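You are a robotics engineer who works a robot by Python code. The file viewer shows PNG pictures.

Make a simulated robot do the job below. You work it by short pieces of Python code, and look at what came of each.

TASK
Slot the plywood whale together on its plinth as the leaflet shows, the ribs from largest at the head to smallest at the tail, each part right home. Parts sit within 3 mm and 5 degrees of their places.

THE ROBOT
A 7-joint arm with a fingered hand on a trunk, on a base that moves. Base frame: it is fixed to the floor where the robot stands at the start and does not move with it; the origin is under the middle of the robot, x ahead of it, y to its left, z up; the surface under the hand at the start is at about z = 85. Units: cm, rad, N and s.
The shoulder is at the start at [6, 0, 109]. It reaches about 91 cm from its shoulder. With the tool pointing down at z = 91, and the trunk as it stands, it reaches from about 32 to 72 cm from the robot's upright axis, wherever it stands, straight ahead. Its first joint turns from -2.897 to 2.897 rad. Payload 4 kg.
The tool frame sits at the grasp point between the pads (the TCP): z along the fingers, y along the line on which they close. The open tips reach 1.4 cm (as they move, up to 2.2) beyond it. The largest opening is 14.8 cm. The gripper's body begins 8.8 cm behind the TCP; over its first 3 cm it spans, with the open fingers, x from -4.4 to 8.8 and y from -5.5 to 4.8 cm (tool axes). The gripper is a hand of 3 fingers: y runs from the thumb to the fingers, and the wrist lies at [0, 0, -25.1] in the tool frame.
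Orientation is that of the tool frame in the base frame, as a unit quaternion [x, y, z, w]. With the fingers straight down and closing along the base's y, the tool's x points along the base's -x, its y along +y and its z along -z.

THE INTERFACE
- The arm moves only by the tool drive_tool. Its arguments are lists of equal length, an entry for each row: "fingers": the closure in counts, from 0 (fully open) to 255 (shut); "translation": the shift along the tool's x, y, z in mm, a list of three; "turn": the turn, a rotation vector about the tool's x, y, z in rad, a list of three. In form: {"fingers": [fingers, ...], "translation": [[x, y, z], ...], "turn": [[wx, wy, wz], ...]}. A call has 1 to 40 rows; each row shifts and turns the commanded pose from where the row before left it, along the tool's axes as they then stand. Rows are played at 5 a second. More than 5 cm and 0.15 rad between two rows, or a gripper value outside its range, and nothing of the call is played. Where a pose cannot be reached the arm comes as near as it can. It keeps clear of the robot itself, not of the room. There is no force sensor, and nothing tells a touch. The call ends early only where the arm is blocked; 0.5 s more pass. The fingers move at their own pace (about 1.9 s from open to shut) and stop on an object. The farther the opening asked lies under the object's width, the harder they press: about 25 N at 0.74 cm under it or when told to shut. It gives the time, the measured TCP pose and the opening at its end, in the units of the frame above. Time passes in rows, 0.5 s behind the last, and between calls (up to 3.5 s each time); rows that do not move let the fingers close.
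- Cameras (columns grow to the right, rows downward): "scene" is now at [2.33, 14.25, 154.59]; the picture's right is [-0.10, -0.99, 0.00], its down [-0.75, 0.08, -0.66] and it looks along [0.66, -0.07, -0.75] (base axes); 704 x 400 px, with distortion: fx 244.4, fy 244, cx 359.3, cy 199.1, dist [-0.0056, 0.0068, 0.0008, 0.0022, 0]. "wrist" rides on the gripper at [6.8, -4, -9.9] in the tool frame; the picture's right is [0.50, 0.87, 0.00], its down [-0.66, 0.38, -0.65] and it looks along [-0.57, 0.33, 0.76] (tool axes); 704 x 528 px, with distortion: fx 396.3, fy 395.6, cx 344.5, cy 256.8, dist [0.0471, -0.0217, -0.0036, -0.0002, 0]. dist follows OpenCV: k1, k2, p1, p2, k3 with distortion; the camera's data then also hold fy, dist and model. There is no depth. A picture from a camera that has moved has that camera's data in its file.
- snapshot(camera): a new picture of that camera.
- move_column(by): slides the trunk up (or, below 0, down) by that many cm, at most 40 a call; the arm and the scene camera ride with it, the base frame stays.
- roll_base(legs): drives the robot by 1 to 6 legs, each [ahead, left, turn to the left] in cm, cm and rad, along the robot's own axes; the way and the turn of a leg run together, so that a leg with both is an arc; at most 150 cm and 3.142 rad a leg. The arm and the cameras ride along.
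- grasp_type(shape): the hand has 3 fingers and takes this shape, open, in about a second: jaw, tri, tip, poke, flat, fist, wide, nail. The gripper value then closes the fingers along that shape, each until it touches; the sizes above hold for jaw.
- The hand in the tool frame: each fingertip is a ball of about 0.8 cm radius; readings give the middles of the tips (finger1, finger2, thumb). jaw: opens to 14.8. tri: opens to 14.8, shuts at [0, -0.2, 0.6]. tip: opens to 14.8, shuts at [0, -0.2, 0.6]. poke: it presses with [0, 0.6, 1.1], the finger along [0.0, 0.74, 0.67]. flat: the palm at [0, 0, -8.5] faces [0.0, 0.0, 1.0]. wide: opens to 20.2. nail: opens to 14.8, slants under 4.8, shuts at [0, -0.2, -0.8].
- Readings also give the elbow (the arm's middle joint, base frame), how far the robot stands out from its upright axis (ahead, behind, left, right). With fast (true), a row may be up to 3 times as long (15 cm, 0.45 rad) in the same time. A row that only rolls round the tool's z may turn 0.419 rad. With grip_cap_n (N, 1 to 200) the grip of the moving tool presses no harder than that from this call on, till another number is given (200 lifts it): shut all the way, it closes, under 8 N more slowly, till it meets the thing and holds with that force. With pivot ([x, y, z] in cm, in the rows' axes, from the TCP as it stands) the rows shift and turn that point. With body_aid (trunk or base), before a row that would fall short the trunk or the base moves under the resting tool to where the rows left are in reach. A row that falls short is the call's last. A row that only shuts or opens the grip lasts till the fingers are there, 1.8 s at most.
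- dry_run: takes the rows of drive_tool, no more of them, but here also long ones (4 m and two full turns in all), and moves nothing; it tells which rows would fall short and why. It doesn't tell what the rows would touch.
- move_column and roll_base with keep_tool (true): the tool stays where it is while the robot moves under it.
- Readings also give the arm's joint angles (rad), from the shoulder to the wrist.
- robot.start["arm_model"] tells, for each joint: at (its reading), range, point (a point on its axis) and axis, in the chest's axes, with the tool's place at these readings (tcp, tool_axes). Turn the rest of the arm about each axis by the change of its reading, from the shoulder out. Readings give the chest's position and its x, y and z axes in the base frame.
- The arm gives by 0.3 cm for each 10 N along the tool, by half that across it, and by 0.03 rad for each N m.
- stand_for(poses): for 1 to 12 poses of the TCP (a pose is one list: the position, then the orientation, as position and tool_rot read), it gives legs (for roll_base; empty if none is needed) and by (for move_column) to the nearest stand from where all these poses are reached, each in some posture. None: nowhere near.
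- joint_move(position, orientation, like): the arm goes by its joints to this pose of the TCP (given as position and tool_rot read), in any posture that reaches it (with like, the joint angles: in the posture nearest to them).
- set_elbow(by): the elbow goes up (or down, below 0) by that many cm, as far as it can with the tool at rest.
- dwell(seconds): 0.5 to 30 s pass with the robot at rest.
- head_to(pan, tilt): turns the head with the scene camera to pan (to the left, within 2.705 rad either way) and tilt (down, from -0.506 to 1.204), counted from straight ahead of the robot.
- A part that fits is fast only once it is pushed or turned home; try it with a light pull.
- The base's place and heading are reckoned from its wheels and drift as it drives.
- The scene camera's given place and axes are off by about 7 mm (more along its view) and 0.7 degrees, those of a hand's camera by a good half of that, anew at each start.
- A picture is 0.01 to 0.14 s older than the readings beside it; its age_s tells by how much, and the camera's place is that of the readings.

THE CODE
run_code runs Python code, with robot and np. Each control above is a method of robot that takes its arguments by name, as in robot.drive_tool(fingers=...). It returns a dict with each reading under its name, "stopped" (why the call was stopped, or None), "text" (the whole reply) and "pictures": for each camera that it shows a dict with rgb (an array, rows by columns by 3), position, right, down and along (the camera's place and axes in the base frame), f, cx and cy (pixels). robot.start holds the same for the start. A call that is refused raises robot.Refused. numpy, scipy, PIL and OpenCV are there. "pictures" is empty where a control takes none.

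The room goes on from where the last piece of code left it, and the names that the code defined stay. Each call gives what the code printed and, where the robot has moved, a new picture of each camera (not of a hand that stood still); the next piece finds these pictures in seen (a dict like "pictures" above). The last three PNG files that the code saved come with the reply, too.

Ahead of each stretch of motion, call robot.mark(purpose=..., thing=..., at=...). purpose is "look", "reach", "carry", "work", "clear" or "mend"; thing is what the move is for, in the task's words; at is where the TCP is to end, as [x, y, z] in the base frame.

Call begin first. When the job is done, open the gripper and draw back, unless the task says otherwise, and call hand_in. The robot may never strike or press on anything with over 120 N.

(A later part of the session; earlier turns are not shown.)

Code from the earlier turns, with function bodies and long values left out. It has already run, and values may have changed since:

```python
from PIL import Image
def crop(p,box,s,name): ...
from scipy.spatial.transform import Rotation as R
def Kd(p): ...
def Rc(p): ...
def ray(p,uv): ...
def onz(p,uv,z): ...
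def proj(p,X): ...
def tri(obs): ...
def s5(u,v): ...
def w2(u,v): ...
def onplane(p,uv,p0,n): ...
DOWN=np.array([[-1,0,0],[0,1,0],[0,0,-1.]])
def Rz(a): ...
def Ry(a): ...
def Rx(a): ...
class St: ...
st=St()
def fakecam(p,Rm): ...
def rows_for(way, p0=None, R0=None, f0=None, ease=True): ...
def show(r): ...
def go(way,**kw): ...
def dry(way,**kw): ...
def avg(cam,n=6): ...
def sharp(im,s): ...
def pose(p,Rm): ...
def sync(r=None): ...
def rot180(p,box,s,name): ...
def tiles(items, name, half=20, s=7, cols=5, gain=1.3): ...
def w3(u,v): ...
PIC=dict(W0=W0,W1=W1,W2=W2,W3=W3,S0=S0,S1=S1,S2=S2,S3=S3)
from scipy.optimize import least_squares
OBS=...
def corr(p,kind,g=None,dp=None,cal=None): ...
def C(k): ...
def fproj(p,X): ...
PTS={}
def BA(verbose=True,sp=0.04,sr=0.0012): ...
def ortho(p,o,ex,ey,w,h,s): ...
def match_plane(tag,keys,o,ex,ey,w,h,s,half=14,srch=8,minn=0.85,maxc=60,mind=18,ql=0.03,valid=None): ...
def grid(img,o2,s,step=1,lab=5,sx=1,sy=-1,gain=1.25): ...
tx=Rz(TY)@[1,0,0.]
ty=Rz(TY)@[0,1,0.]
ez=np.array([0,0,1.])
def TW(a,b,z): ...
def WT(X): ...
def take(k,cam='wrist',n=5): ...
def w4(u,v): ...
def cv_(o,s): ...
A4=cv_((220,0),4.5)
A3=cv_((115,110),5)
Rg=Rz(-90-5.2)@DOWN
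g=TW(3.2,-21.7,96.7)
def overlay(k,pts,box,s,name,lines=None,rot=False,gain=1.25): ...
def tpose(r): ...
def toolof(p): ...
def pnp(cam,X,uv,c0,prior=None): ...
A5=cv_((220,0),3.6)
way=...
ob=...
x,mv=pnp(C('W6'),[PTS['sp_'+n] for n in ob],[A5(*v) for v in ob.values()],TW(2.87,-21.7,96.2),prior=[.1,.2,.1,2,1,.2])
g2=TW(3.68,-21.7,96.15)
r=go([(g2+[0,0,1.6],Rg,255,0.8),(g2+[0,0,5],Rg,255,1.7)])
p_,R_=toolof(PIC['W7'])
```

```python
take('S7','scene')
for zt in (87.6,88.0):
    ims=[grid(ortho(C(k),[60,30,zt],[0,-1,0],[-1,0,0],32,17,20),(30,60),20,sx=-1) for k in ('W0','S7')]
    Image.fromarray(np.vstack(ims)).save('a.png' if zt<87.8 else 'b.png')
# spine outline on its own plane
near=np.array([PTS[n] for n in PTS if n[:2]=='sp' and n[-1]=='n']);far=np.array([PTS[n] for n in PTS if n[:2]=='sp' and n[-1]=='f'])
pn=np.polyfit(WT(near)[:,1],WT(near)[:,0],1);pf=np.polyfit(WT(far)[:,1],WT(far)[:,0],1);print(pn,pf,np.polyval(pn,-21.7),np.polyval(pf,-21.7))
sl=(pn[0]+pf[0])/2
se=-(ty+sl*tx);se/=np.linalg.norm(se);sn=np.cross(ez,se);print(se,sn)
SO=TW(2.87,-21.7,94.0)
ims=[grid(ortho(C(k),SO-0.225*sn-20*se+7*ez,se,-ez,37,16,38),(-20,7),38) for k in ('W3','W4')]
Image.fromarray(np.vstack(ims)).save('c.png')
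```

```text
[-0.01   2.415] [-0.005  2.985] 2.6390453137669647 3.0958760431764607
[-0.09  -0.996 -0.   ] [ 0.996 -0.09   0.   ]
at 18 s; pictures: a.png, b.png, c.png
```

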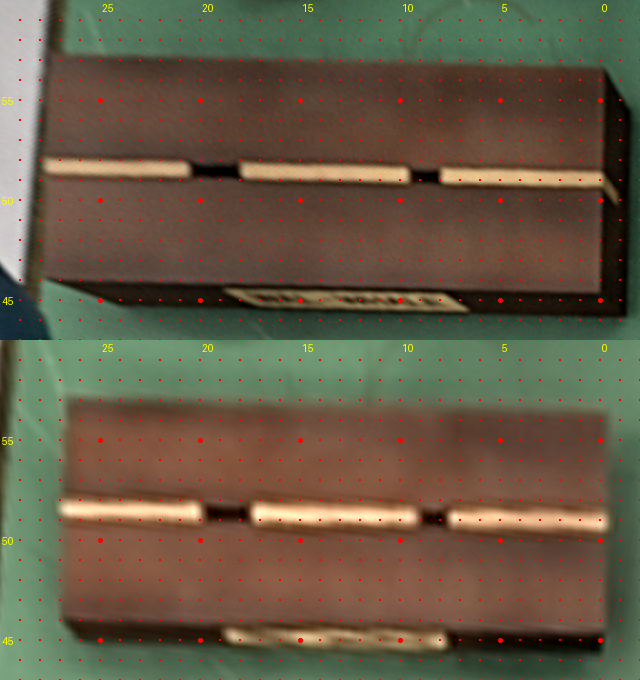

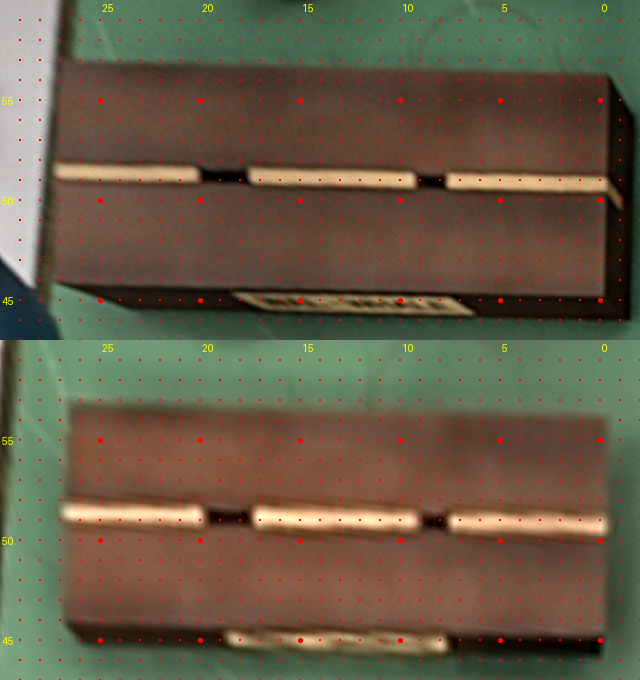

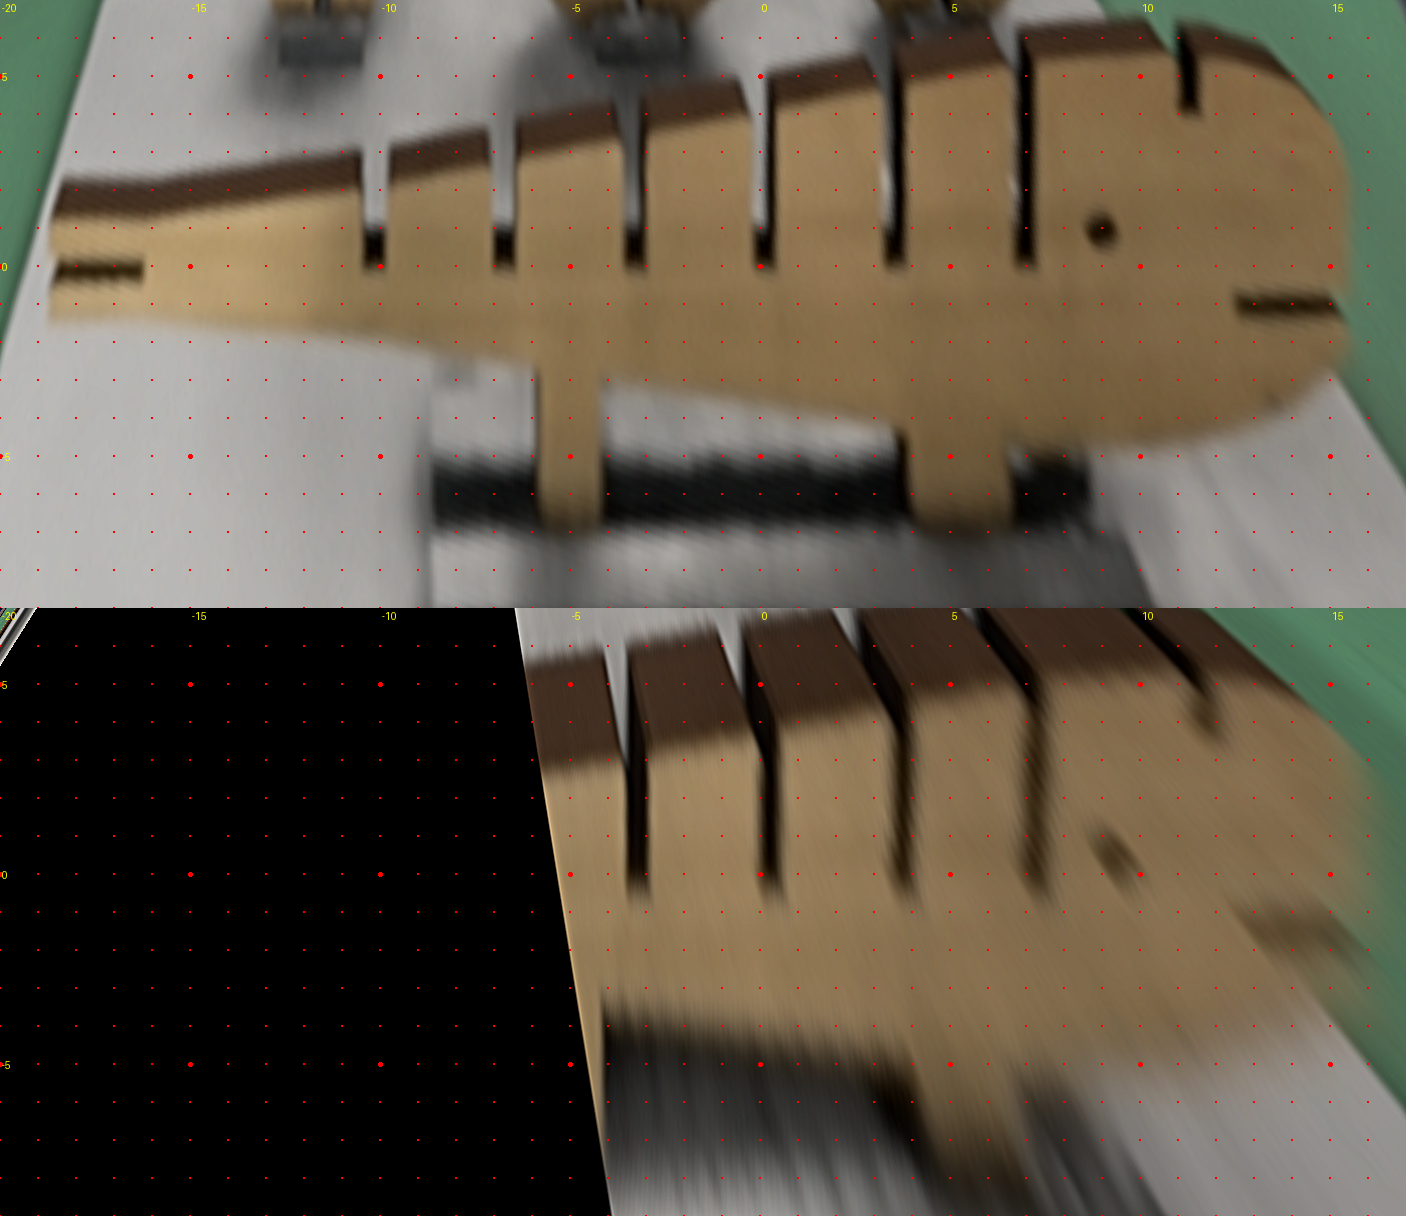

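```python
from scipy.interpolate import PchipInterpolator
from scipy.spatial.transform import RotationSpline
def smooth(way,vs=4.0,vr=0.14,ease=True,p0=None,R0=None,f0=None):
    # way: list of (pos,R,fingers); returns a list of single-row waypoints on a rounded path
    Ps=[st.p if p0 is None else p0]+[np.array(w[0],float) for w in way];Rs=[st.R if R0 is None else R0];Fs=[st.f if f0 is None else f0]
    for w in way: Rs.append(Rs[-1] if w[1] is None else w[1]);Fs.append(Fs[-1] if w[2] is None else w[2])
    c=[0]
    for i in range(len(way)): c.append(c[-1]+max(np.linalg.norm(Ps[i+1]-Ps[i])/vs,np.linalg.norm(R.from_matrix(Rs[i].T@Rs[i+1]).as_rotvec())/vr,0.3))
    c=np.array(c);fp=PchipInterpolator(c,np.array(Ps));ff=PchipInterpolator(c,Fs)
    Q=R.from_matrix(np.array(Rs)).as_quat()
    for i in range(1,len(Q)):
        if Q[i]@Q[i-1]<0: Q[i]*=-1
    fq=PchipInterpolator(c,Q)
    u=np.linspace(0,c[-1],600);pp=fp(u);rr=R.from_quat(fq(u))
    d=np.maximum(np.linalg.norm(np.diff(pp,axis=0),axis=1)/vs,(rr[:-1].inv()*rr[1:]).magnitude()/vr)+1e-9
    L=np.r_[0,np.cumsum(d)];n=int(np.ceil(L[-1]+(1.0 if ease else 0)))
    w_=np.ones(n)
    if ease and n>2: w_[0]=w_[-1]=0.5
    uu=np.interp(np.cumsum(w_)/w_.sum()*L[-1],L,u)
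    return [(fp(t),R.from_quat(fq(t)).as_matrix(),int(round(float(ff(t)))),4.99,0.1499) for t in uu]
def Y(a): return Rz(a)@DOWN
hov=np.array([50.65,13.45,101.2])
way=smooth([((79.4,-17,107.5),Y(-95),255),((77,0,108),Y(-72),255),((66,13,107),Y(0),255),((54,14,104),Y(65),255),(hov,Y(88.4),255)],vs=3.6,vr=0.135)
dry(way)
robot.mark(purpose='carry',thing='spine',at=hov.tolist())
r=go(way)
take('W8');take('S8','scene')
crop(PIC['S8'],(250,200,410,320),8,'a.png')
```

```text
29 rows: every row is in reach
fingertips at the last pose, as now bent (base frame): [[50.2, 12.9, 100.5], [50.3, 13.9, 100.6], [51.3, 13.3, 100.6]]
t 24.6 stopped None pos [50.76, 13.32, 101.04] err [ 0.11 -0.13 -0.16] roterr deg [-0.164 -0.16   0.141] open 0.01
  q [-0.972, 0.3, -0.356, 2.077, 0.14, 0.789, -2.585] elbow [28.92, 0.49, 146.36] base [14.51, -10.31, 0.002] chest [14.35, -10.13, 115.2] tips [[0.56, 0.45, 0.62], [-0.45, 0.35, 0.52], [0.03, -0.5, 0.48]]
at 25 s; pictures: scene, wrist, a.png
```

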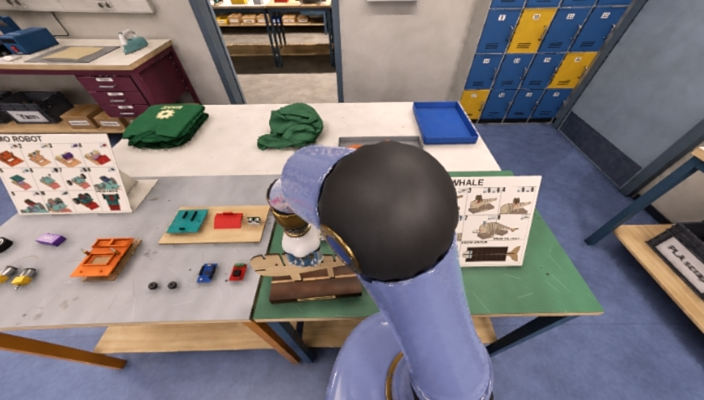

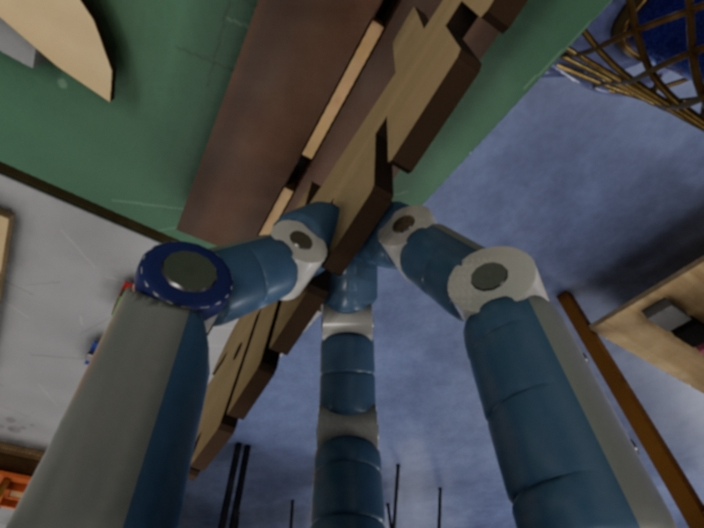

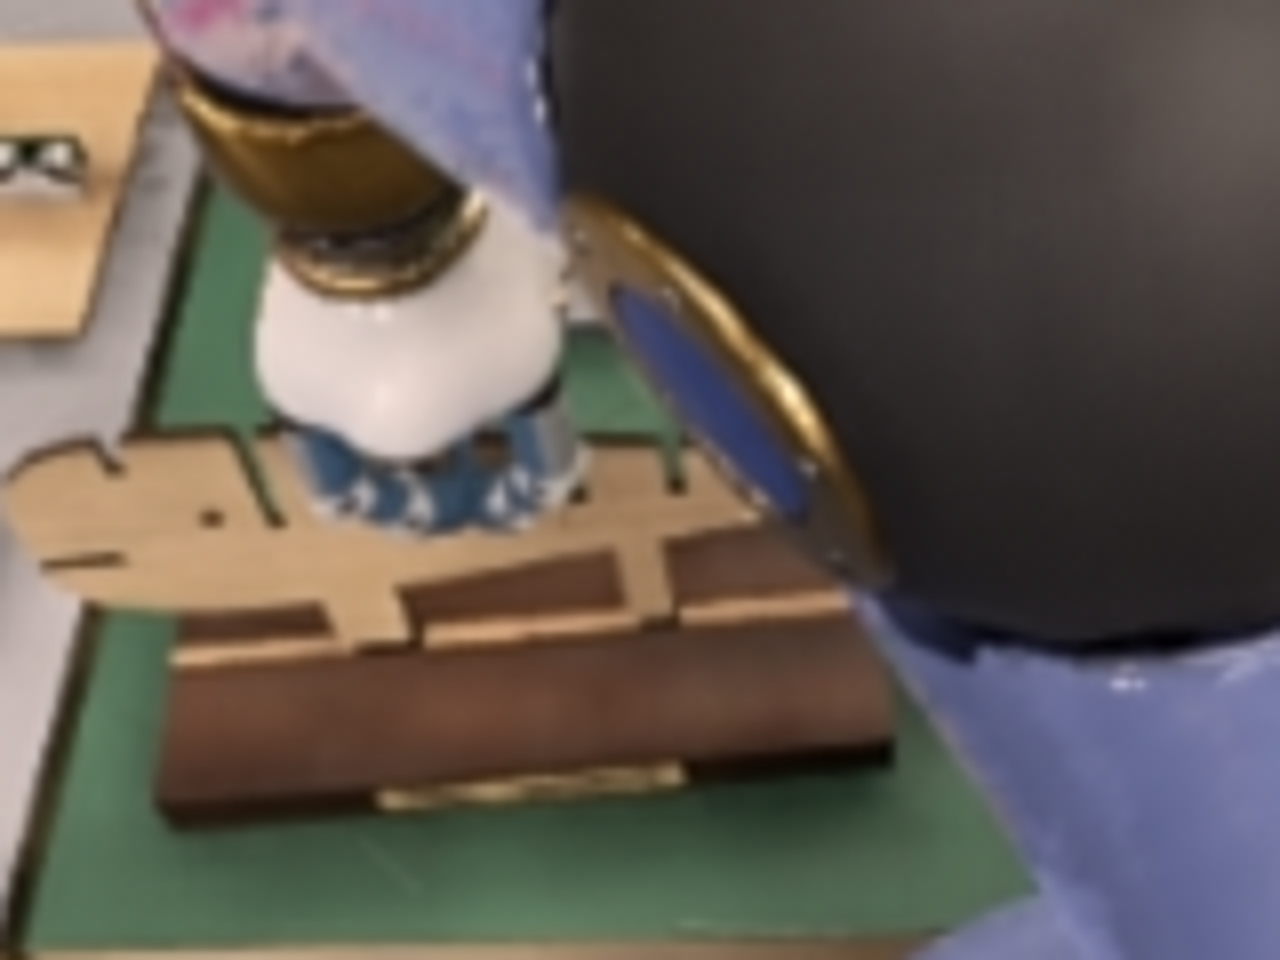

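```python
sharp(Image.fromarray(PIC['W8']['rgb']).crop((340,0,530,190)),7).save('a.png')
im=Image.fromarray(np.clip(PIC['W8']['rgb']*1.3,0,255).astype(np.uint8)).crop((170,120,400,400));sharp(im,4.8).save('b.png')
sharp(Image.fromarray(PIC['W0']['rgb']).crop((340,180,600,370)),5).save('c.png')
```

```text
at 25 s; pictures: a.png, b.png, c.png
```

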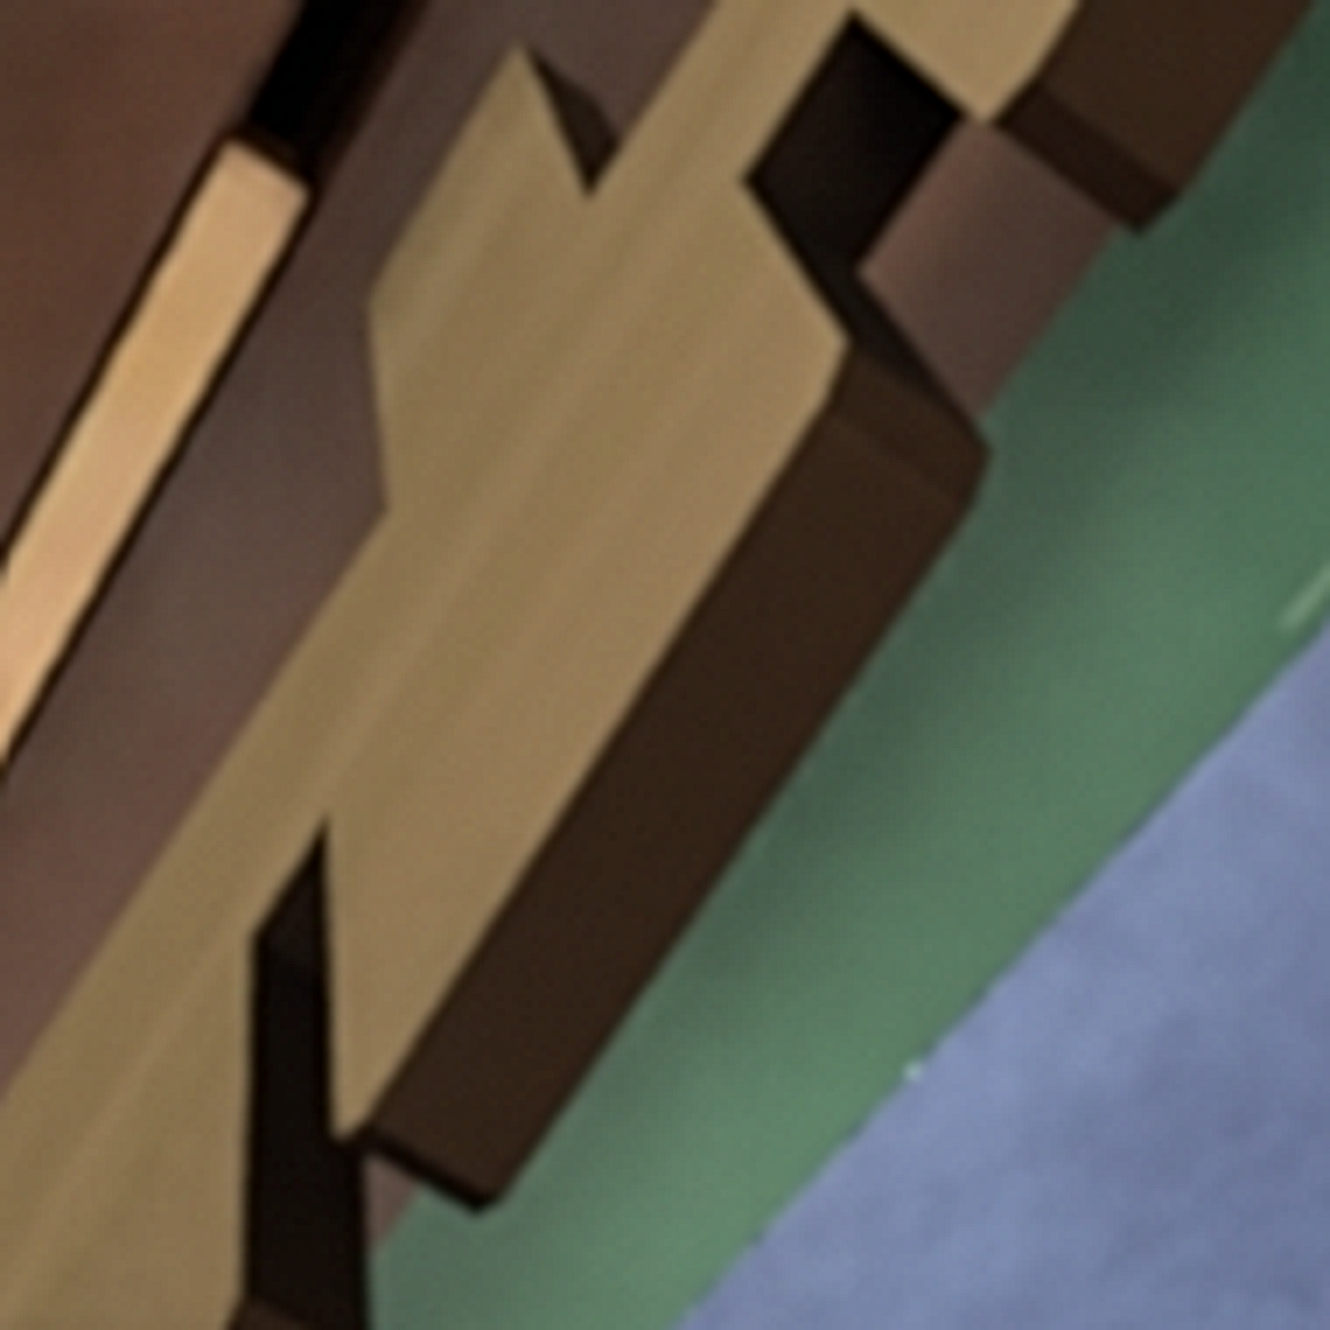

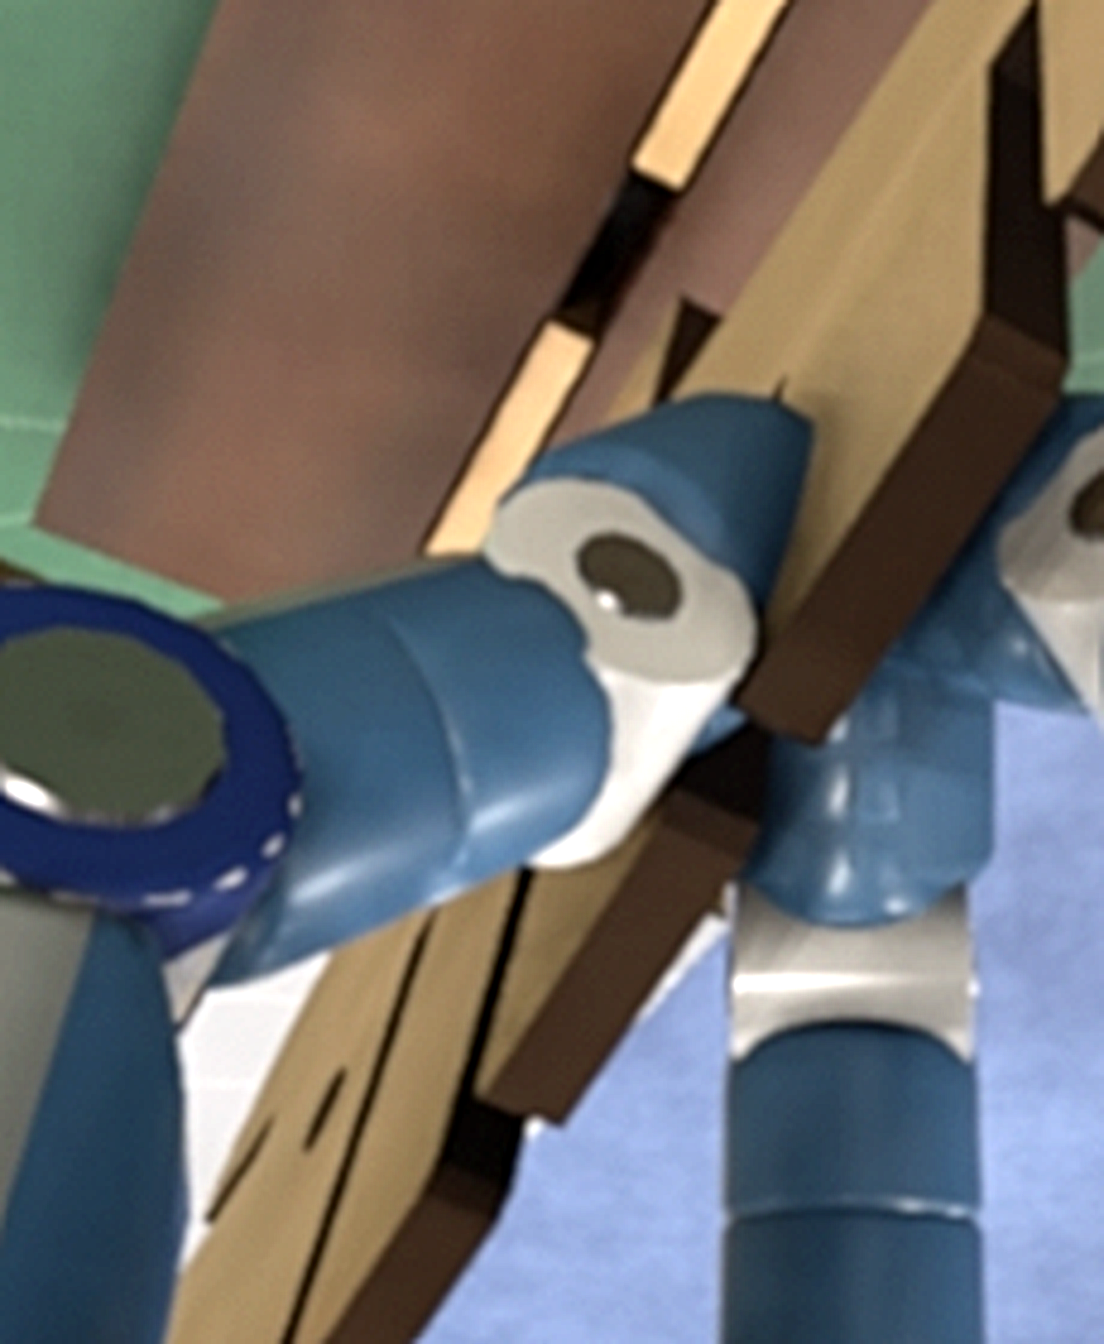

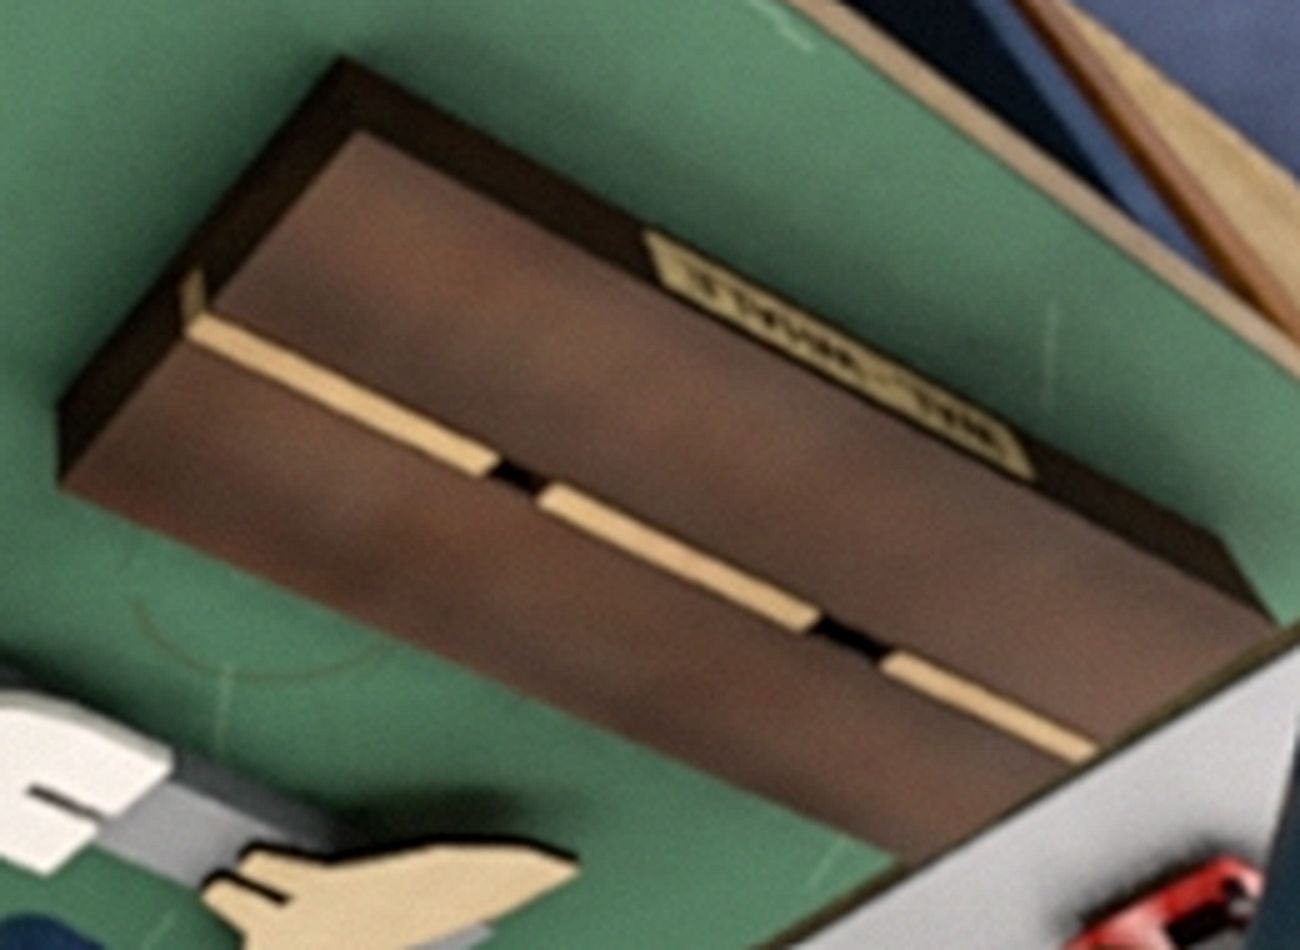

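```python
Aa=cv_((340,0),7);Ab=cv_((170,120),4.8);Ac=cv_((340,180),5);As=cv_((250,200),8)
OBS['pl_mRf']={'W8':Aa(231,138),'W0':Ac(535,502)};OBS['pl_mRn']={'W8':Aa(309,188),'W0':Ac(557,481)}
OBS['pl_mFf']={'W8':Ab(633,166),'W0':Ac(802,633)};OBS['pl_mFn']={'W8':Ab(680,190),'W0':Ac(822,613)}
OBS['pl_fFf']={'W8':Ab(552,320),'W0':Ac(879,668)};OBS['pl_fFn']={'W8':Ab(594,341),'W0':Ac(899,650)}
OBS['pl_FL']={'W8':Ab(30,522),'W0':Ac(905,862)}
OBS['pl_NL']={'S8':As(157,797),'W0':Ac(1280,622)};OBS['pl_NR']={'S8':As(894,737),'W0':Ac(359,129)}
OBS['fl_near']={'W8':(111.5,101),'W0':Ac(580,868)}
BA(False)
for n in PTS:
    if n[:2] in('pl','fl'): print(n,PTS[n],[np.round(fproj(C(k),PTS[n])[0]-uv,1) for k,uv in OBS[n].items()])
print(onz(C('W0'),[Ac(502,457),Ac(481,478)],PTS['pl_mRf'][2]))
# spine model: name -> (s,h) expression of params, face(-1 camera side,+1 other)
names=['t','s0','pitch','w','c','h1','slope','hb','rt','rh','ft','fh','eyes','eyeh','hrt','hrh','hft','curv']
p0=np.array([.45,.08,3.42,.26,.13,4.15,.185,-8.3,-5.85,-4.2,3.9,6.65,8.95,.95,-2.6,-2.9,-4.3,0])
ps=np.array([.05,.001,.02,.05,.08,.3,.05,.5,.15,.15,.15,.15,.15,.3,.4,.4,.4,.01])
def spt(p,key):
    d=dict(zip(names,p));k,f=key[:-1],(-1 if key[-1]=='n' else 1)
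    top=lambda s:d['h1']+d['slope']*s+d['curv']*s*s
    if k[0]=='s':
        s=d['s0']+(3-int(k[1]))*d['pitch'];sg=-1 if k[2]=='t' else 1
        if k[3]=='b': q=(s+sg*d['w'],0)
        elif k[3]=='w': q=(s+sg*d['w'],top(s+sg*(d['w']+d['c']))-d['c']*1.3)
        else: q=(s+sg*(d['w']+d['c']),top(s+sg*(d['w']+d['c'])))
    else: q={'eye':(d['eyes'],d['eyeh']),'rtb':(d['rt'],d['hb']),'rhb':(d['rh'],d['hb']),'ftb':(d['ft'],d['hb']),'fhb':(d['fh'],d['hb']),'rtr':(d['rt'],d['hrt']),'rhr':(d['rh'],d['hrh']),'ftr':(d['ft'],d['hft'])}[k]
    return np.array([q[0],f*d['t']/2,q[1]])
O8={'s5tbn':Aa(853,12),'s5hbn':Aa(746,180),'s5hbf':Aa(860,268),'s5twn':Aa(988,122),'s5twf':Aa(1141,235),'s5tcn':Aa(1038,82),'s5tcf':Aa(1185,192),'s5hwn':Aa(848,345),'s5hwf':Aa(990,452),'s5hcn':Aa(826,405),'s5hcf':Aa(968,507),
's4tbn':Aa(325,820),'s4hbn':Aa(253,935),'s4twn':Aa(340,1142),'s4twf':Aa(481,1213),'s4hwn':Ab(983,315),'s4hwf':Ab(1068,358),'s4hcn':Ab(968,352),'s4hcf':Ab(1055,393),'s3tbn':Ab(783,378),'s3tcn':Ab(737,705),'s3tcf':Ab(820,745),'s3hwn':Ab(675,787),'s3hwf':Ab(760,822),'s3hcn':Ab(662,822),'s3hcf':Ab(745,855),'s2tcn':Ab(480,1097),'s2tcf':Ab(562,1124),'s2hwn':Ab(443,1160),'s2hwf':Ab(510,1183),'eyen':Ab(326,1110),
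'rtbn':Aa(521,45),'rhbn':Aa(369,303),'rtrn':Aa(591,197),'rhrn':Aa(388,512),'ftbn':Ab(684,297),'ftrn':Ab(660,400)}
O3={'s6tbn':A3(1369,172),'s6hbn':A3(1339,176),'s5tbn':A3(1187,205),'s5hbn':A3(1158,208),'s4tbn':A3(1008,232),'s4hbn':A3(980,236),'s3tbn':A3(834,260),'s3hbn':A3(808,264),'s2tbn':A3(663,287),'s2hbn':A3(638,291),'s1tbn':A3(494,313),'s1hbn':A3(469,317),'eyen':A3(367,353),'rtrn':A3(1127,151),'rhrn':A3(1049,157),'ftrn':A3(675,191),
's4tcf':A3(1013,343),'s3tcf':A3(826,389),'s2tcf':A3(634,436),'s1tcf':A3(441,482),'s4tcn':A3(1007,319),'s3tcn':A3(817,365),'s2tcn':A3(621,413)}
O4={'s4tbn':A4(660,155),'s3tbn':A4(520,422),'s2tbn':A4(401,647),'s1tbn':A4(298,837),'eyen':A4(234,973),'s4tcf':A4(724,246),'s3tcf':A4(563,554),'s2tcf':A4(425,816),'s1tcf':A4(302,1043),'s4tcn':A4(686,222),'s3tcn':A4(526,531),'s2tcn':A4(391,801)}
OS={'rtbf':As(676,615),'rhbf':As(634,618),'ftbf':As(413,642),'fhbf':As(350,647),'eyef':As(211,516)}
def frame(o,e): e=np.array(e,float);return np.array(o,float),np.c_[e,np.cross(ez,e),ez]
def place(F,x,X): return F[0]+x[3:]+X@(R.from_rotvec(x[:3]).as_matrix()@F[1]).T
Fr=frame(SO,se);F8=frame([51.07,13.45,99],[0.028,1,0])
def res(z):
    p=z[:len(p0)];xr=z[-12:-6];x8=z[-6:];o=[(p-p0)/ps]
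    for k,O,F,x,sg in(('W3',O3,Fr,xr,.35),('W4',O4,Fr,xr,.5),('W8',O8,F8,x8,.6),('S8',OS,F8,x8,1.0)):
        o.append(((fproj(C(k),place(F,x,np.array([spt(p,n) for n in O])))-np.array(list(O.values())))/sg).ravel())
    return np.concatenate(o)
s=least_squares(res,np.r_[p0,np.zeros(12)],loss='soft_l1',f_scale=2);z=s.x;sd=np.sqrt(np.diag(np.linalg.inv(s.jac.T@s.jac)))
SP=z[:len(p0)];print({n:(round(a,3),round(b,3)) for n,a,b in zip(names,SP,sd)})
print('rack',np.degrees(z[-12:-9]),z[-9:-6],'hand',np.degrees(z[-6:-3]),np.degrees(sd[-6:-3]),z[-3:],'rms',np.sqrt((res(z)**2).mean()))
x8=z[-6:]
for n in('rtb','rhb','ftb','fhb'): print(n,place(F8,x8,(spt(SP,n+'n')+spt(SP,n+'f'))/2),place(Fr,z[-12:-6],spt(SP,n+'n')))
for n in O8:
    e=fproj(C('W8'),place(F8,x8,spt(SP,n)))[0]-O8[n]
    if np.abs(e).max()>.8: print(n,e)
print([ (fproj(C('S8'),place(F8,x8,spt(SP,n)))[0]-OS[n]).round(1) for n in OS])
```

```text
W rot deg [0.321 0.024 0.415] +- [0.116 0.143 0.12 ] t [-0.064 -0.099 -0.368] +- [0.117 0.153 0.168]
S [0.861 0.402 0.676] [0.717 0.105 1.322] G {0: array([0.039, 0.095, 0.   ])}
pl_mRf [51.485  8.969 88.598] [array([-0., -0.]), array([ 0.1, -0. ])]
pl_mRn [50.821  8.984 88.519] [array([0. , 0.2]), array([-0.5,  0. ])]
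pl_mFf [51.706 17.013 88.762] [array([0. , 0.2]), array([-0.4, -0.1])]
pl_mFn [51.03  17.078 88.646] [array([0. , 0.1]), array([-0.1, -0. ])]
pl_fFf [51.756 19.576 88.713] [array([0. , 0.1]), array([-0.2, -0.1])]
pl_fFn [51.118 19.663 88.605] [array([-0., -0.]), array([0., 0.])]
pl_FL [57.136 26.297 88.596] [array([-0. , -0.6]), array([1.6, 0.3])]
pl_NL [45.959 26.288 88.875] [array([0. , 0.5]), array([-0.1,  0.1])]
pl_NR [45.446 -0.22  88.38 ] [array([ 0. , -0.1]), array([ 0., -0.])]
fl_near [62.435 19.67  87.774] [array([-0. , -0.1]), array([0.2, 0. ])]
[[50.764  7.453 88.598]
 [51.492  7.448 88.598]]
{'t': (np.float64(0.548), np.float64(0.007)), 's0': (np.float64(0.08), np.float64(0.001)), 'pitch': (np.float64(3.402), np.float64(0.006)), 'w': (np.float64(0.311), np.float64(0.004)), 'c': (np.float64(0.146), np.float64(0.005)), 'h1': (np.float64(4.039), np.float64(0.029)), 'slope': (np.float64(0.176), np.float64(0.003)), 'hb': (np.float64(-7.955), np.float64(0.126)), 'rt': (np.float64(-5.852), np.float64(0.022)), 'rh': (np.float64(-4.23), np.float64(0.024)), 'ft': (np.float64(3.858), np.float64(0.06)), 'fh': (np.float64(6.549), np.float64(0.153)), 'eyes': (np.float64(8.894), np.float64(0.046)), 'eyeh': (np.float64(0.88), np.float64(0.053)), 'hrt': (np.float64(-2.752), np.float64(0.073)), 'hrh': (np.float64(-3.025), np.float64(0.077)), 'hft': (np.float64(-5.37), np.float64(0.162)), 'curv': (np.float64(0.001), np.float64(0.001))}
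rack [ 0.07  -0.267 -0.128] [ 0.063 -0.134  0.515] hand [-0.495  4.822 -0.078] [0.138 0.11  0.078] [ 0.032 -0.122  0.067] rms 1.44061923166114
rtb [50.264  7.408 91.205] [ 79.055 -14.748  86.568]
rhb [50.311  9.031 91.187] [ 78.905 -16.364  86.566]
ftb [50.545 17.118 91.098] [ 78.16  -24.417  86.552]
fhb [50.622 19.808 91.068] [ 77.912 -27.096  86.548]
s5twf [-1.472 -0.206]
s5hwn [ 0.883 -0.157]
s5hwf [ 0.532 -1.078]
s4twf [-1.875  0.036]
s4hcf [-0.081  1.161]
s3tbn [0.908 0.294]
s2hwn [-0.618 -1.342]
eyen [ 0.926 -0.038]
ftrn [-1.689  1.472]
[array([-0.3, -0.9]), array([-0.5, -0.8]), array([-0.4, -1.4]), array([-1.8, -1.2]), array([-0.1, -0.8])]
at 25 s; pictures: none, as the robot has not moved
```

```python
def getF(F,x): return F[0]+x[3:],R.from_rotvec(x[:3]).as_matrix()@F[1]
def tool_for(Fcur,Ftar,p=None,Rm=None):
    p=st.p if p is None else p;Rm=st.R if Rm is None else Rm
    D=Ftar[1]@Fcur[1].T; return Ftar[0]+D@(p-Fcur[0]),D@Rm
Fcur=getF(F8,x8)
mR=(PTS['pl_mRf']+PTS['pl_mRn'])/2;mF=(PTS['pl_mFf']+PTS['pl_mFn'])/2;fF=(PTS['pl_fFf']+PTS['pl_fFn'])/2
pe=fF-mR;pe[2]=0;pe/=np.linalg.norm(pe);print(pe,np.degrees(np.arctan2(-pe[0],pe[1])))
d=dict(zip(names,SP));mid=(mR+mF)/2;ZP=88.62
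o=mid-pe*(d['rh']+d['ft'])/2;o[2]=ZP+0.7-d['hb']
Ft=frame(o,pe);p1,R1=tool_for(Fcur,Ft);print(o,p1)
robot.mark(purpose='carry',thing='spine',at=p1.tolist())
r=go([(p1,R1,255,0.7,0.03)])
take('W9');take('S9','scene')
sharp(Image.fromarray(PIC['W9']['rgb']).crop((340,0,530,190)),7).save('a.png')
im=Image.fromarray(np.clip(PIC['W9']['rgb']*1.3,0,255).astype(np.uint8)).crop((170,120,400,400));sharp(im,4.8).save('b.png')
```

```text
[0.027 1.    0.   ] -1.5288617526626112
[51.265 13.196 97.275] [50.635 13.299 99.363]
t 25.7 stopped None pos [50.63, 13.24, 99.31] err [-0.005 -0.059 -0.053] roterr deg [ 0.097  0.275 -0.251] open 0.01
  q [-1.004, 0.295, -0.358, 2.162, 0.103, 0.637, -2.532] elbow [28.35, 0.44, 146.4] base [14.51, -10.31, 0.002] chest [14.34, -10.13, 115.2] tips [[0.56, 0.45, 0.62], [-0.45, 0.35, 0.52], [0.03, -0.5, 0.48]]
at 26 s; pictures: scene, wrist, a.png, b.png
```

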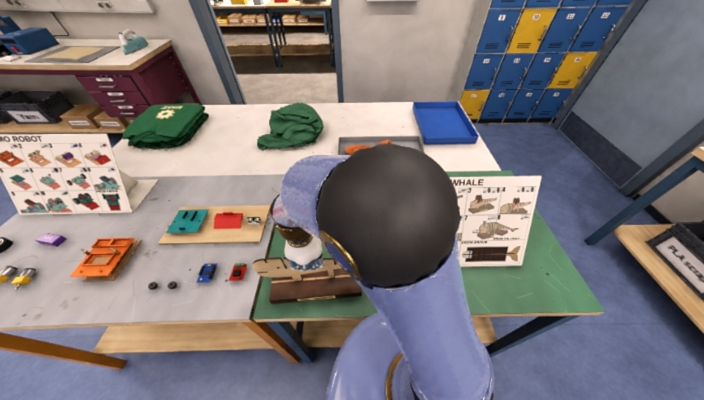

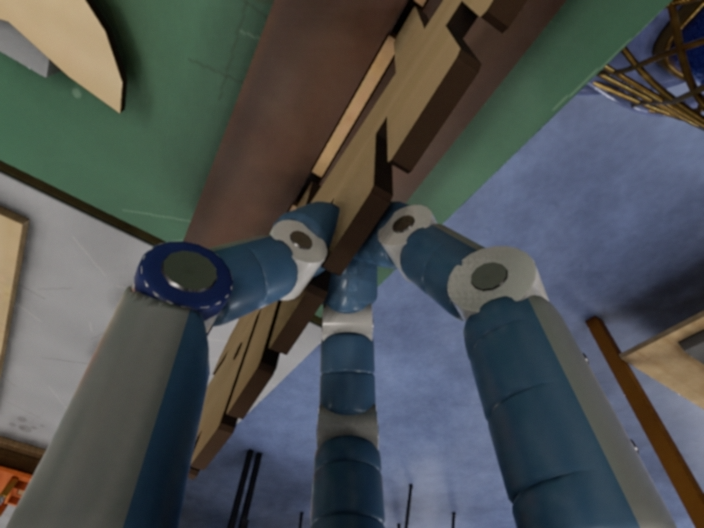

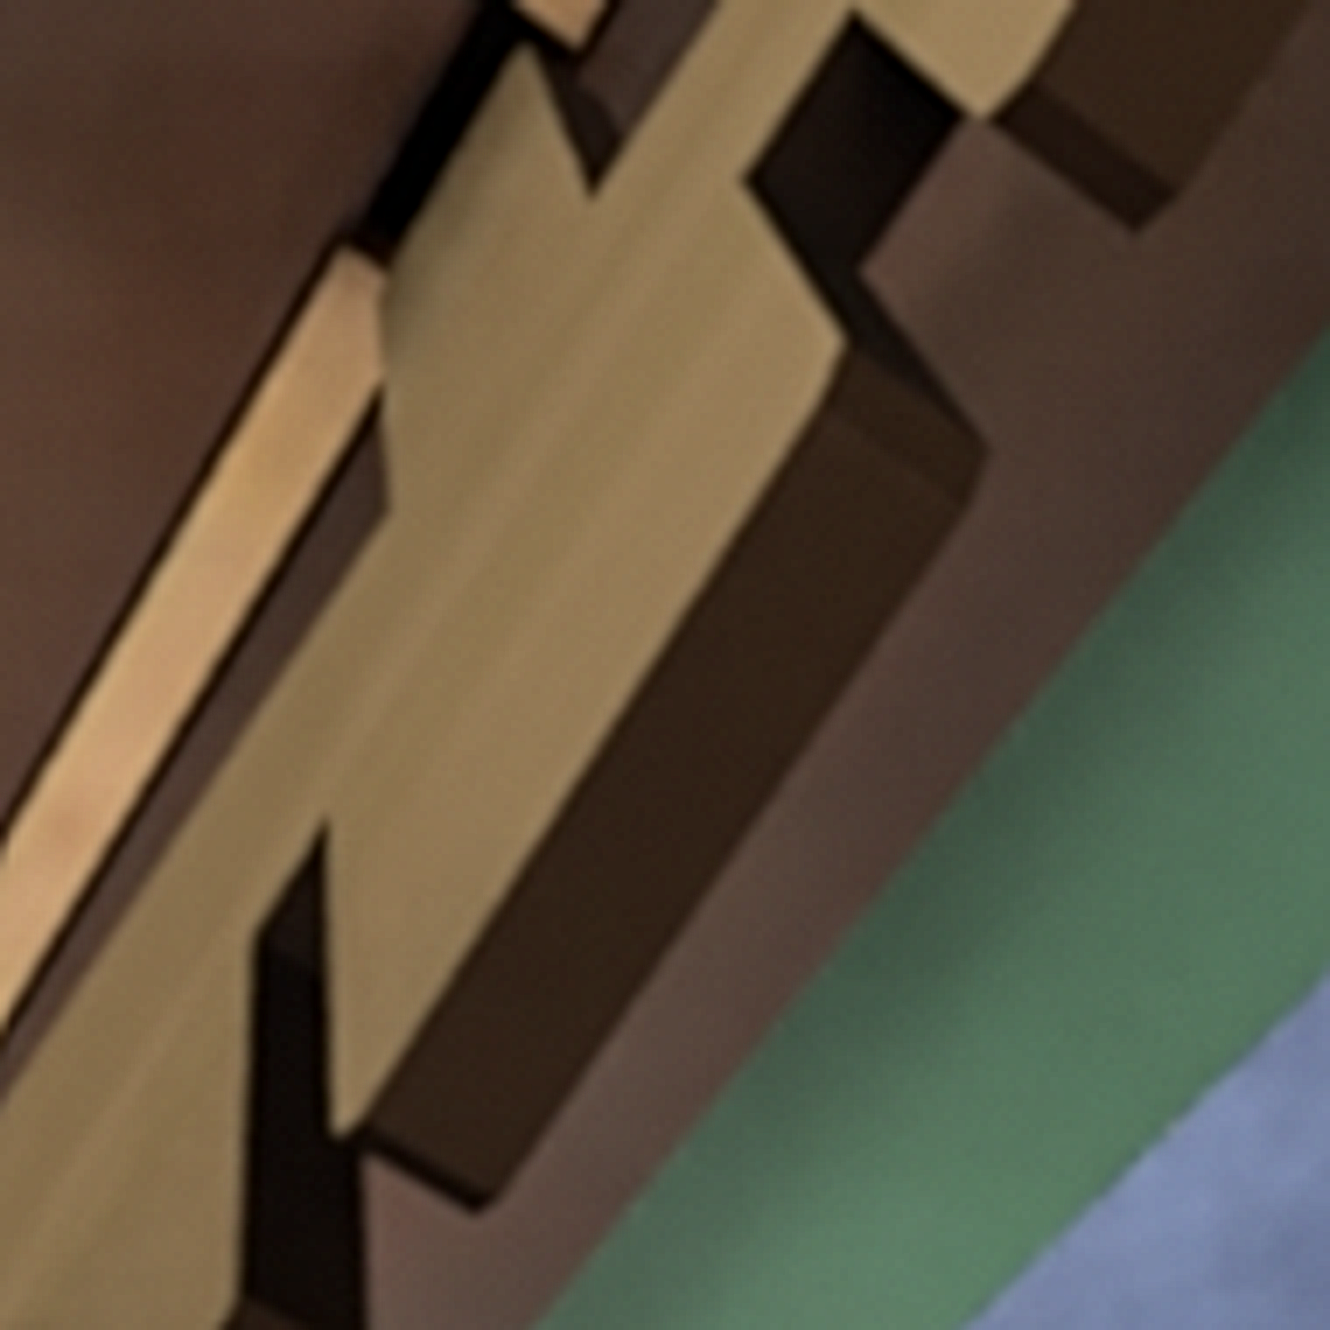

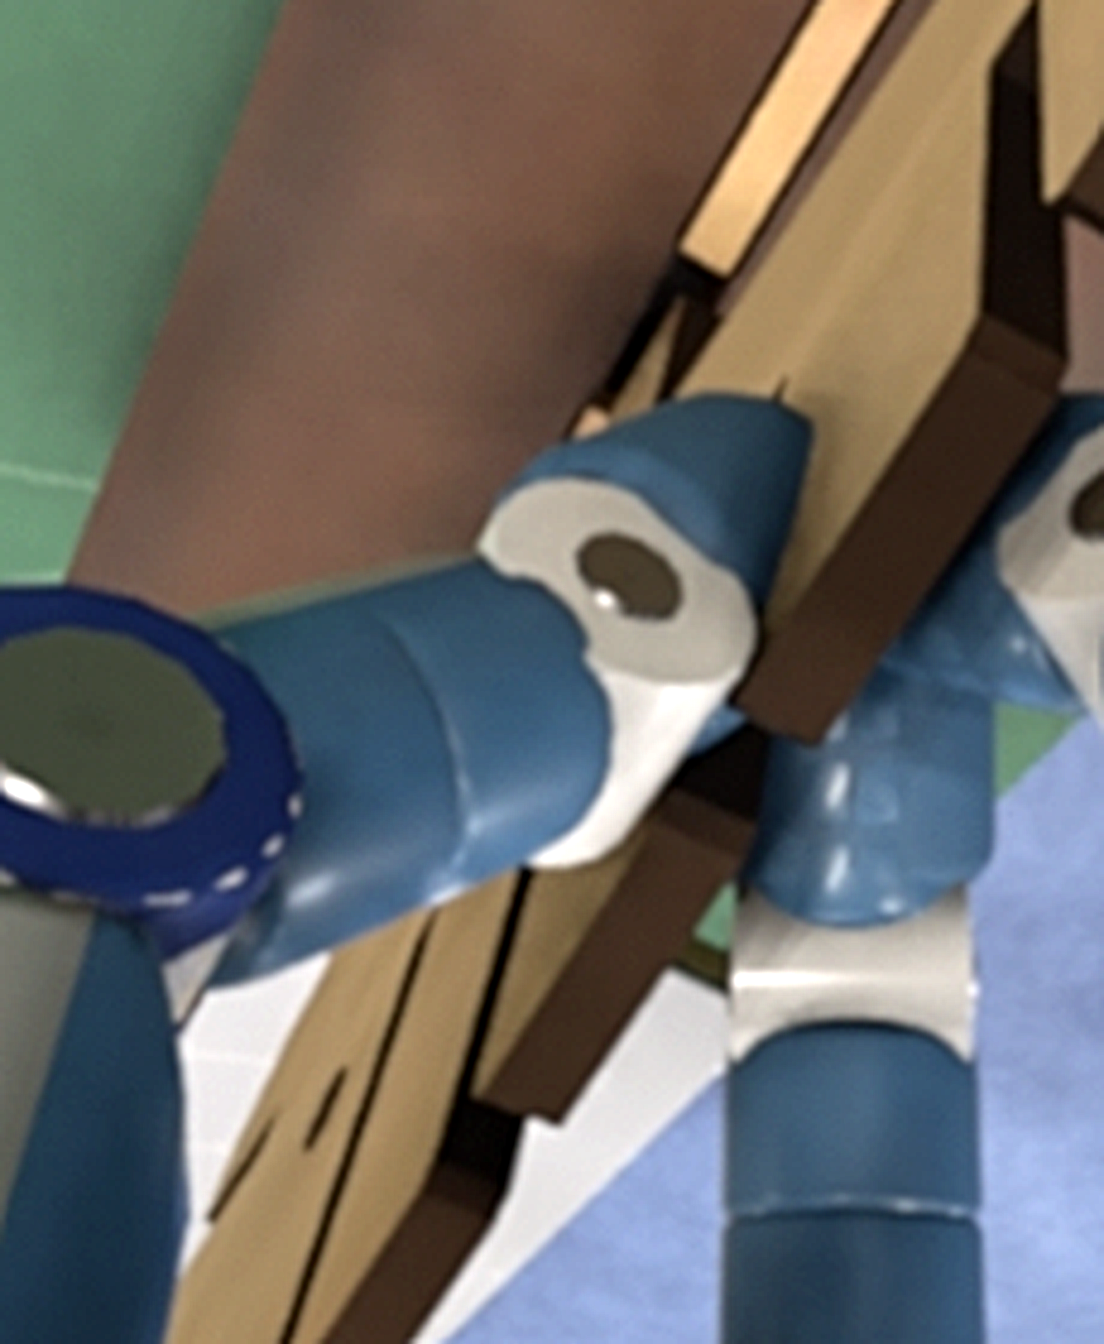

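```python
OBS['pl_mRf']['W9']=Aa(343,241);OBS['pl_mFf']['W9']=Ab(678,250);OBS['pl_mFn']['W9']=Ab(727,277);OBS['pl_fFf']['W9']=Ab(588,404)
OBS['fl_near']['W9']=(121.5,113)
BA(False)
for n in PTS:
    if n[:2] in('pl','fl'): print(n,PTS[n],[np.round(fproj(C(k),PTS[n])[0]-uv,1) for k,uv in OBS[n].items()])
ZP=np.mean([PTS[n][2] for n in PTS if n[:4] in('pl_m','pl_f')]);print(ZP)
c9=C('W9')
pn_=np.cross(ez,pe);P0=np.array([51.265,13.196,0])
def PL(X): X=np.asarray(X)-P0; return np.array([X@pe,X@pn_,X[...,2]]).T
print('slots',PL(onz(c9,[Aa(578,52),Aa(512,5),Aa(343,241),Ab(678,250),Ab(727,277),Ab(588,404)],ZP)))
for gap in(.3,.7,1.1): print(gap,PL(onz(c9,[Aa(526,42),Aa(374,303),Ab(687,297)],ZP+gap)))
O9=dict(O8);O9.pop('ftrn');O9.update(rtbn=Aa(526,42),rhbn=Aa(374,303),ftbn=Ab(687,297),rtrn=Aa(594,197),rhrn=Aa(391,512))
F9=frame(o,pe)
s=least_squares(lambda x:(fproj(c9,place(F9,x,np.array([spt(SP,n) for n in O9])))-np.array(list(O9.values()))).ravel(),np.zeros(6),loss='soft_l1');x9=s.x
print(np.degrees(x9[:3]),x9[3:]);print(PL(place(F9,x9,np.array([spt(SP,n) for n in('rtbn','rhbn','ftbn','fhbn')]))))
a=ortho(c9,P0+ZP*ez-7*pe+1.5*pn_,pe,-pn_,16,3,85);b=ortho(C('W8'),P0+ZP*ez-7*pe+1.5*pn_,pe,-pn_,16,3,85)
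Image.fromarray(np.clip(np.vstack([a,b])*1.6,0,255).astype(np.uint8)).save('a.png')
print(b[80:180:3,500:700].mean(1)[:,0].round())
```

```text
W rot deg [ 0.38  -0.006  0.384] +- [0.113 0.138 0.116] t [-0.097 -0.091 -0.325] +- [0.113 0.143 0.159]
S [0.815 0.41  0.63 ] [0.751 0.085 1.352] G {0: array([-0.004,  0.055,  0.001])}
pl_mRf [51.541  9.004 88.393] [array([-0.1, -0. ]), array([0., 0.]), array([0.1, 0. ])]
pl_mRn [50.87   9.017 88.317] [array([0. , 0.2]), array([-0.5,  0. ])]
pl_mFf [51.762 17.083 88.537] [array([ 0., -0.]), array([-0.5, -0.1]), array([-0. ,  0.3])]
pl_mFn [51.077 17.154 88.426] [array([ 0., -0.]), array([-0.1, -0. ]), array([-0. ,  0.1])]
pl_fFf [51.828 19.685 88.467] [array([-0.3, -0.1]), array([-0.3, -0. ]), array([0.4, 0.3])]
pl_fFn [51.164 19.759 88.383] [array([-0., -0.]), array([0.1, 0. ])]
pl_FL [57.219 26.475 88.332] [array([-0. , -0.6]), array([1.8, 0.3])]
pl_NL [45.925 26.246 88.766] [array([0. , 0.5]), array([-0.1,  0.2])]
pl_NR [45.422 -0.283 88.311] [array([ 0. , -0.1]), array([ 0., -0.])]
fl_near [62.561 19.834 87.48 ] [array([0.3, 0.3]), array([ 0.3, -0.1]), array([-0.3, -0.4])]
88.42048842879676
slots [[-5.792  0.309 88.42 ]
 [-5.786 -0.197 88.42 ]
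 [-4.187 -0.394 88.42 ]
 [ 3.944 -0.388 88.42 ]
 [ 3.948  0.291 88.42 ]
 [ 6.526 -0.412 88.42 ]]
0.3 [[-5.693 -0.044 88.72 ]
 [-4.035 -0.052 88.72 ]
 [ 4.291 -0.045 88.72 ]]
0.7 [[-5.719 -0.095 89.12 ]
 [-4.094 -0.103 89.12 ]
 [ 4.073 -0.096 89.12 ]]
1.1 [[-5.746 -0.146 89.52 ]
 [-4.153 -0.154 89.52 ]
 [ 3.854 -0.148 89.52 ]]
[ 0.202  0.283 -0.19 ] [-0.101  0.113 -0.096]
[[-5.715 -0.111 89.203]
 [-4.093 -0.117 89.209]
 [ 3.995 -0.143 89.236]
 [ 6.685 -0.152 89.245]]
[ 69.  69.  68.  65.  58.  51.  54.  75. 107. 137. 156. 164. 167. 167. 166. 166. 166. 166. 166. 166. 165. 165. 164. 164. 162. 154. 136. 109.  78.
  57.  55.  62.  68.  70.]
at 26 s; pictures: a.png
```

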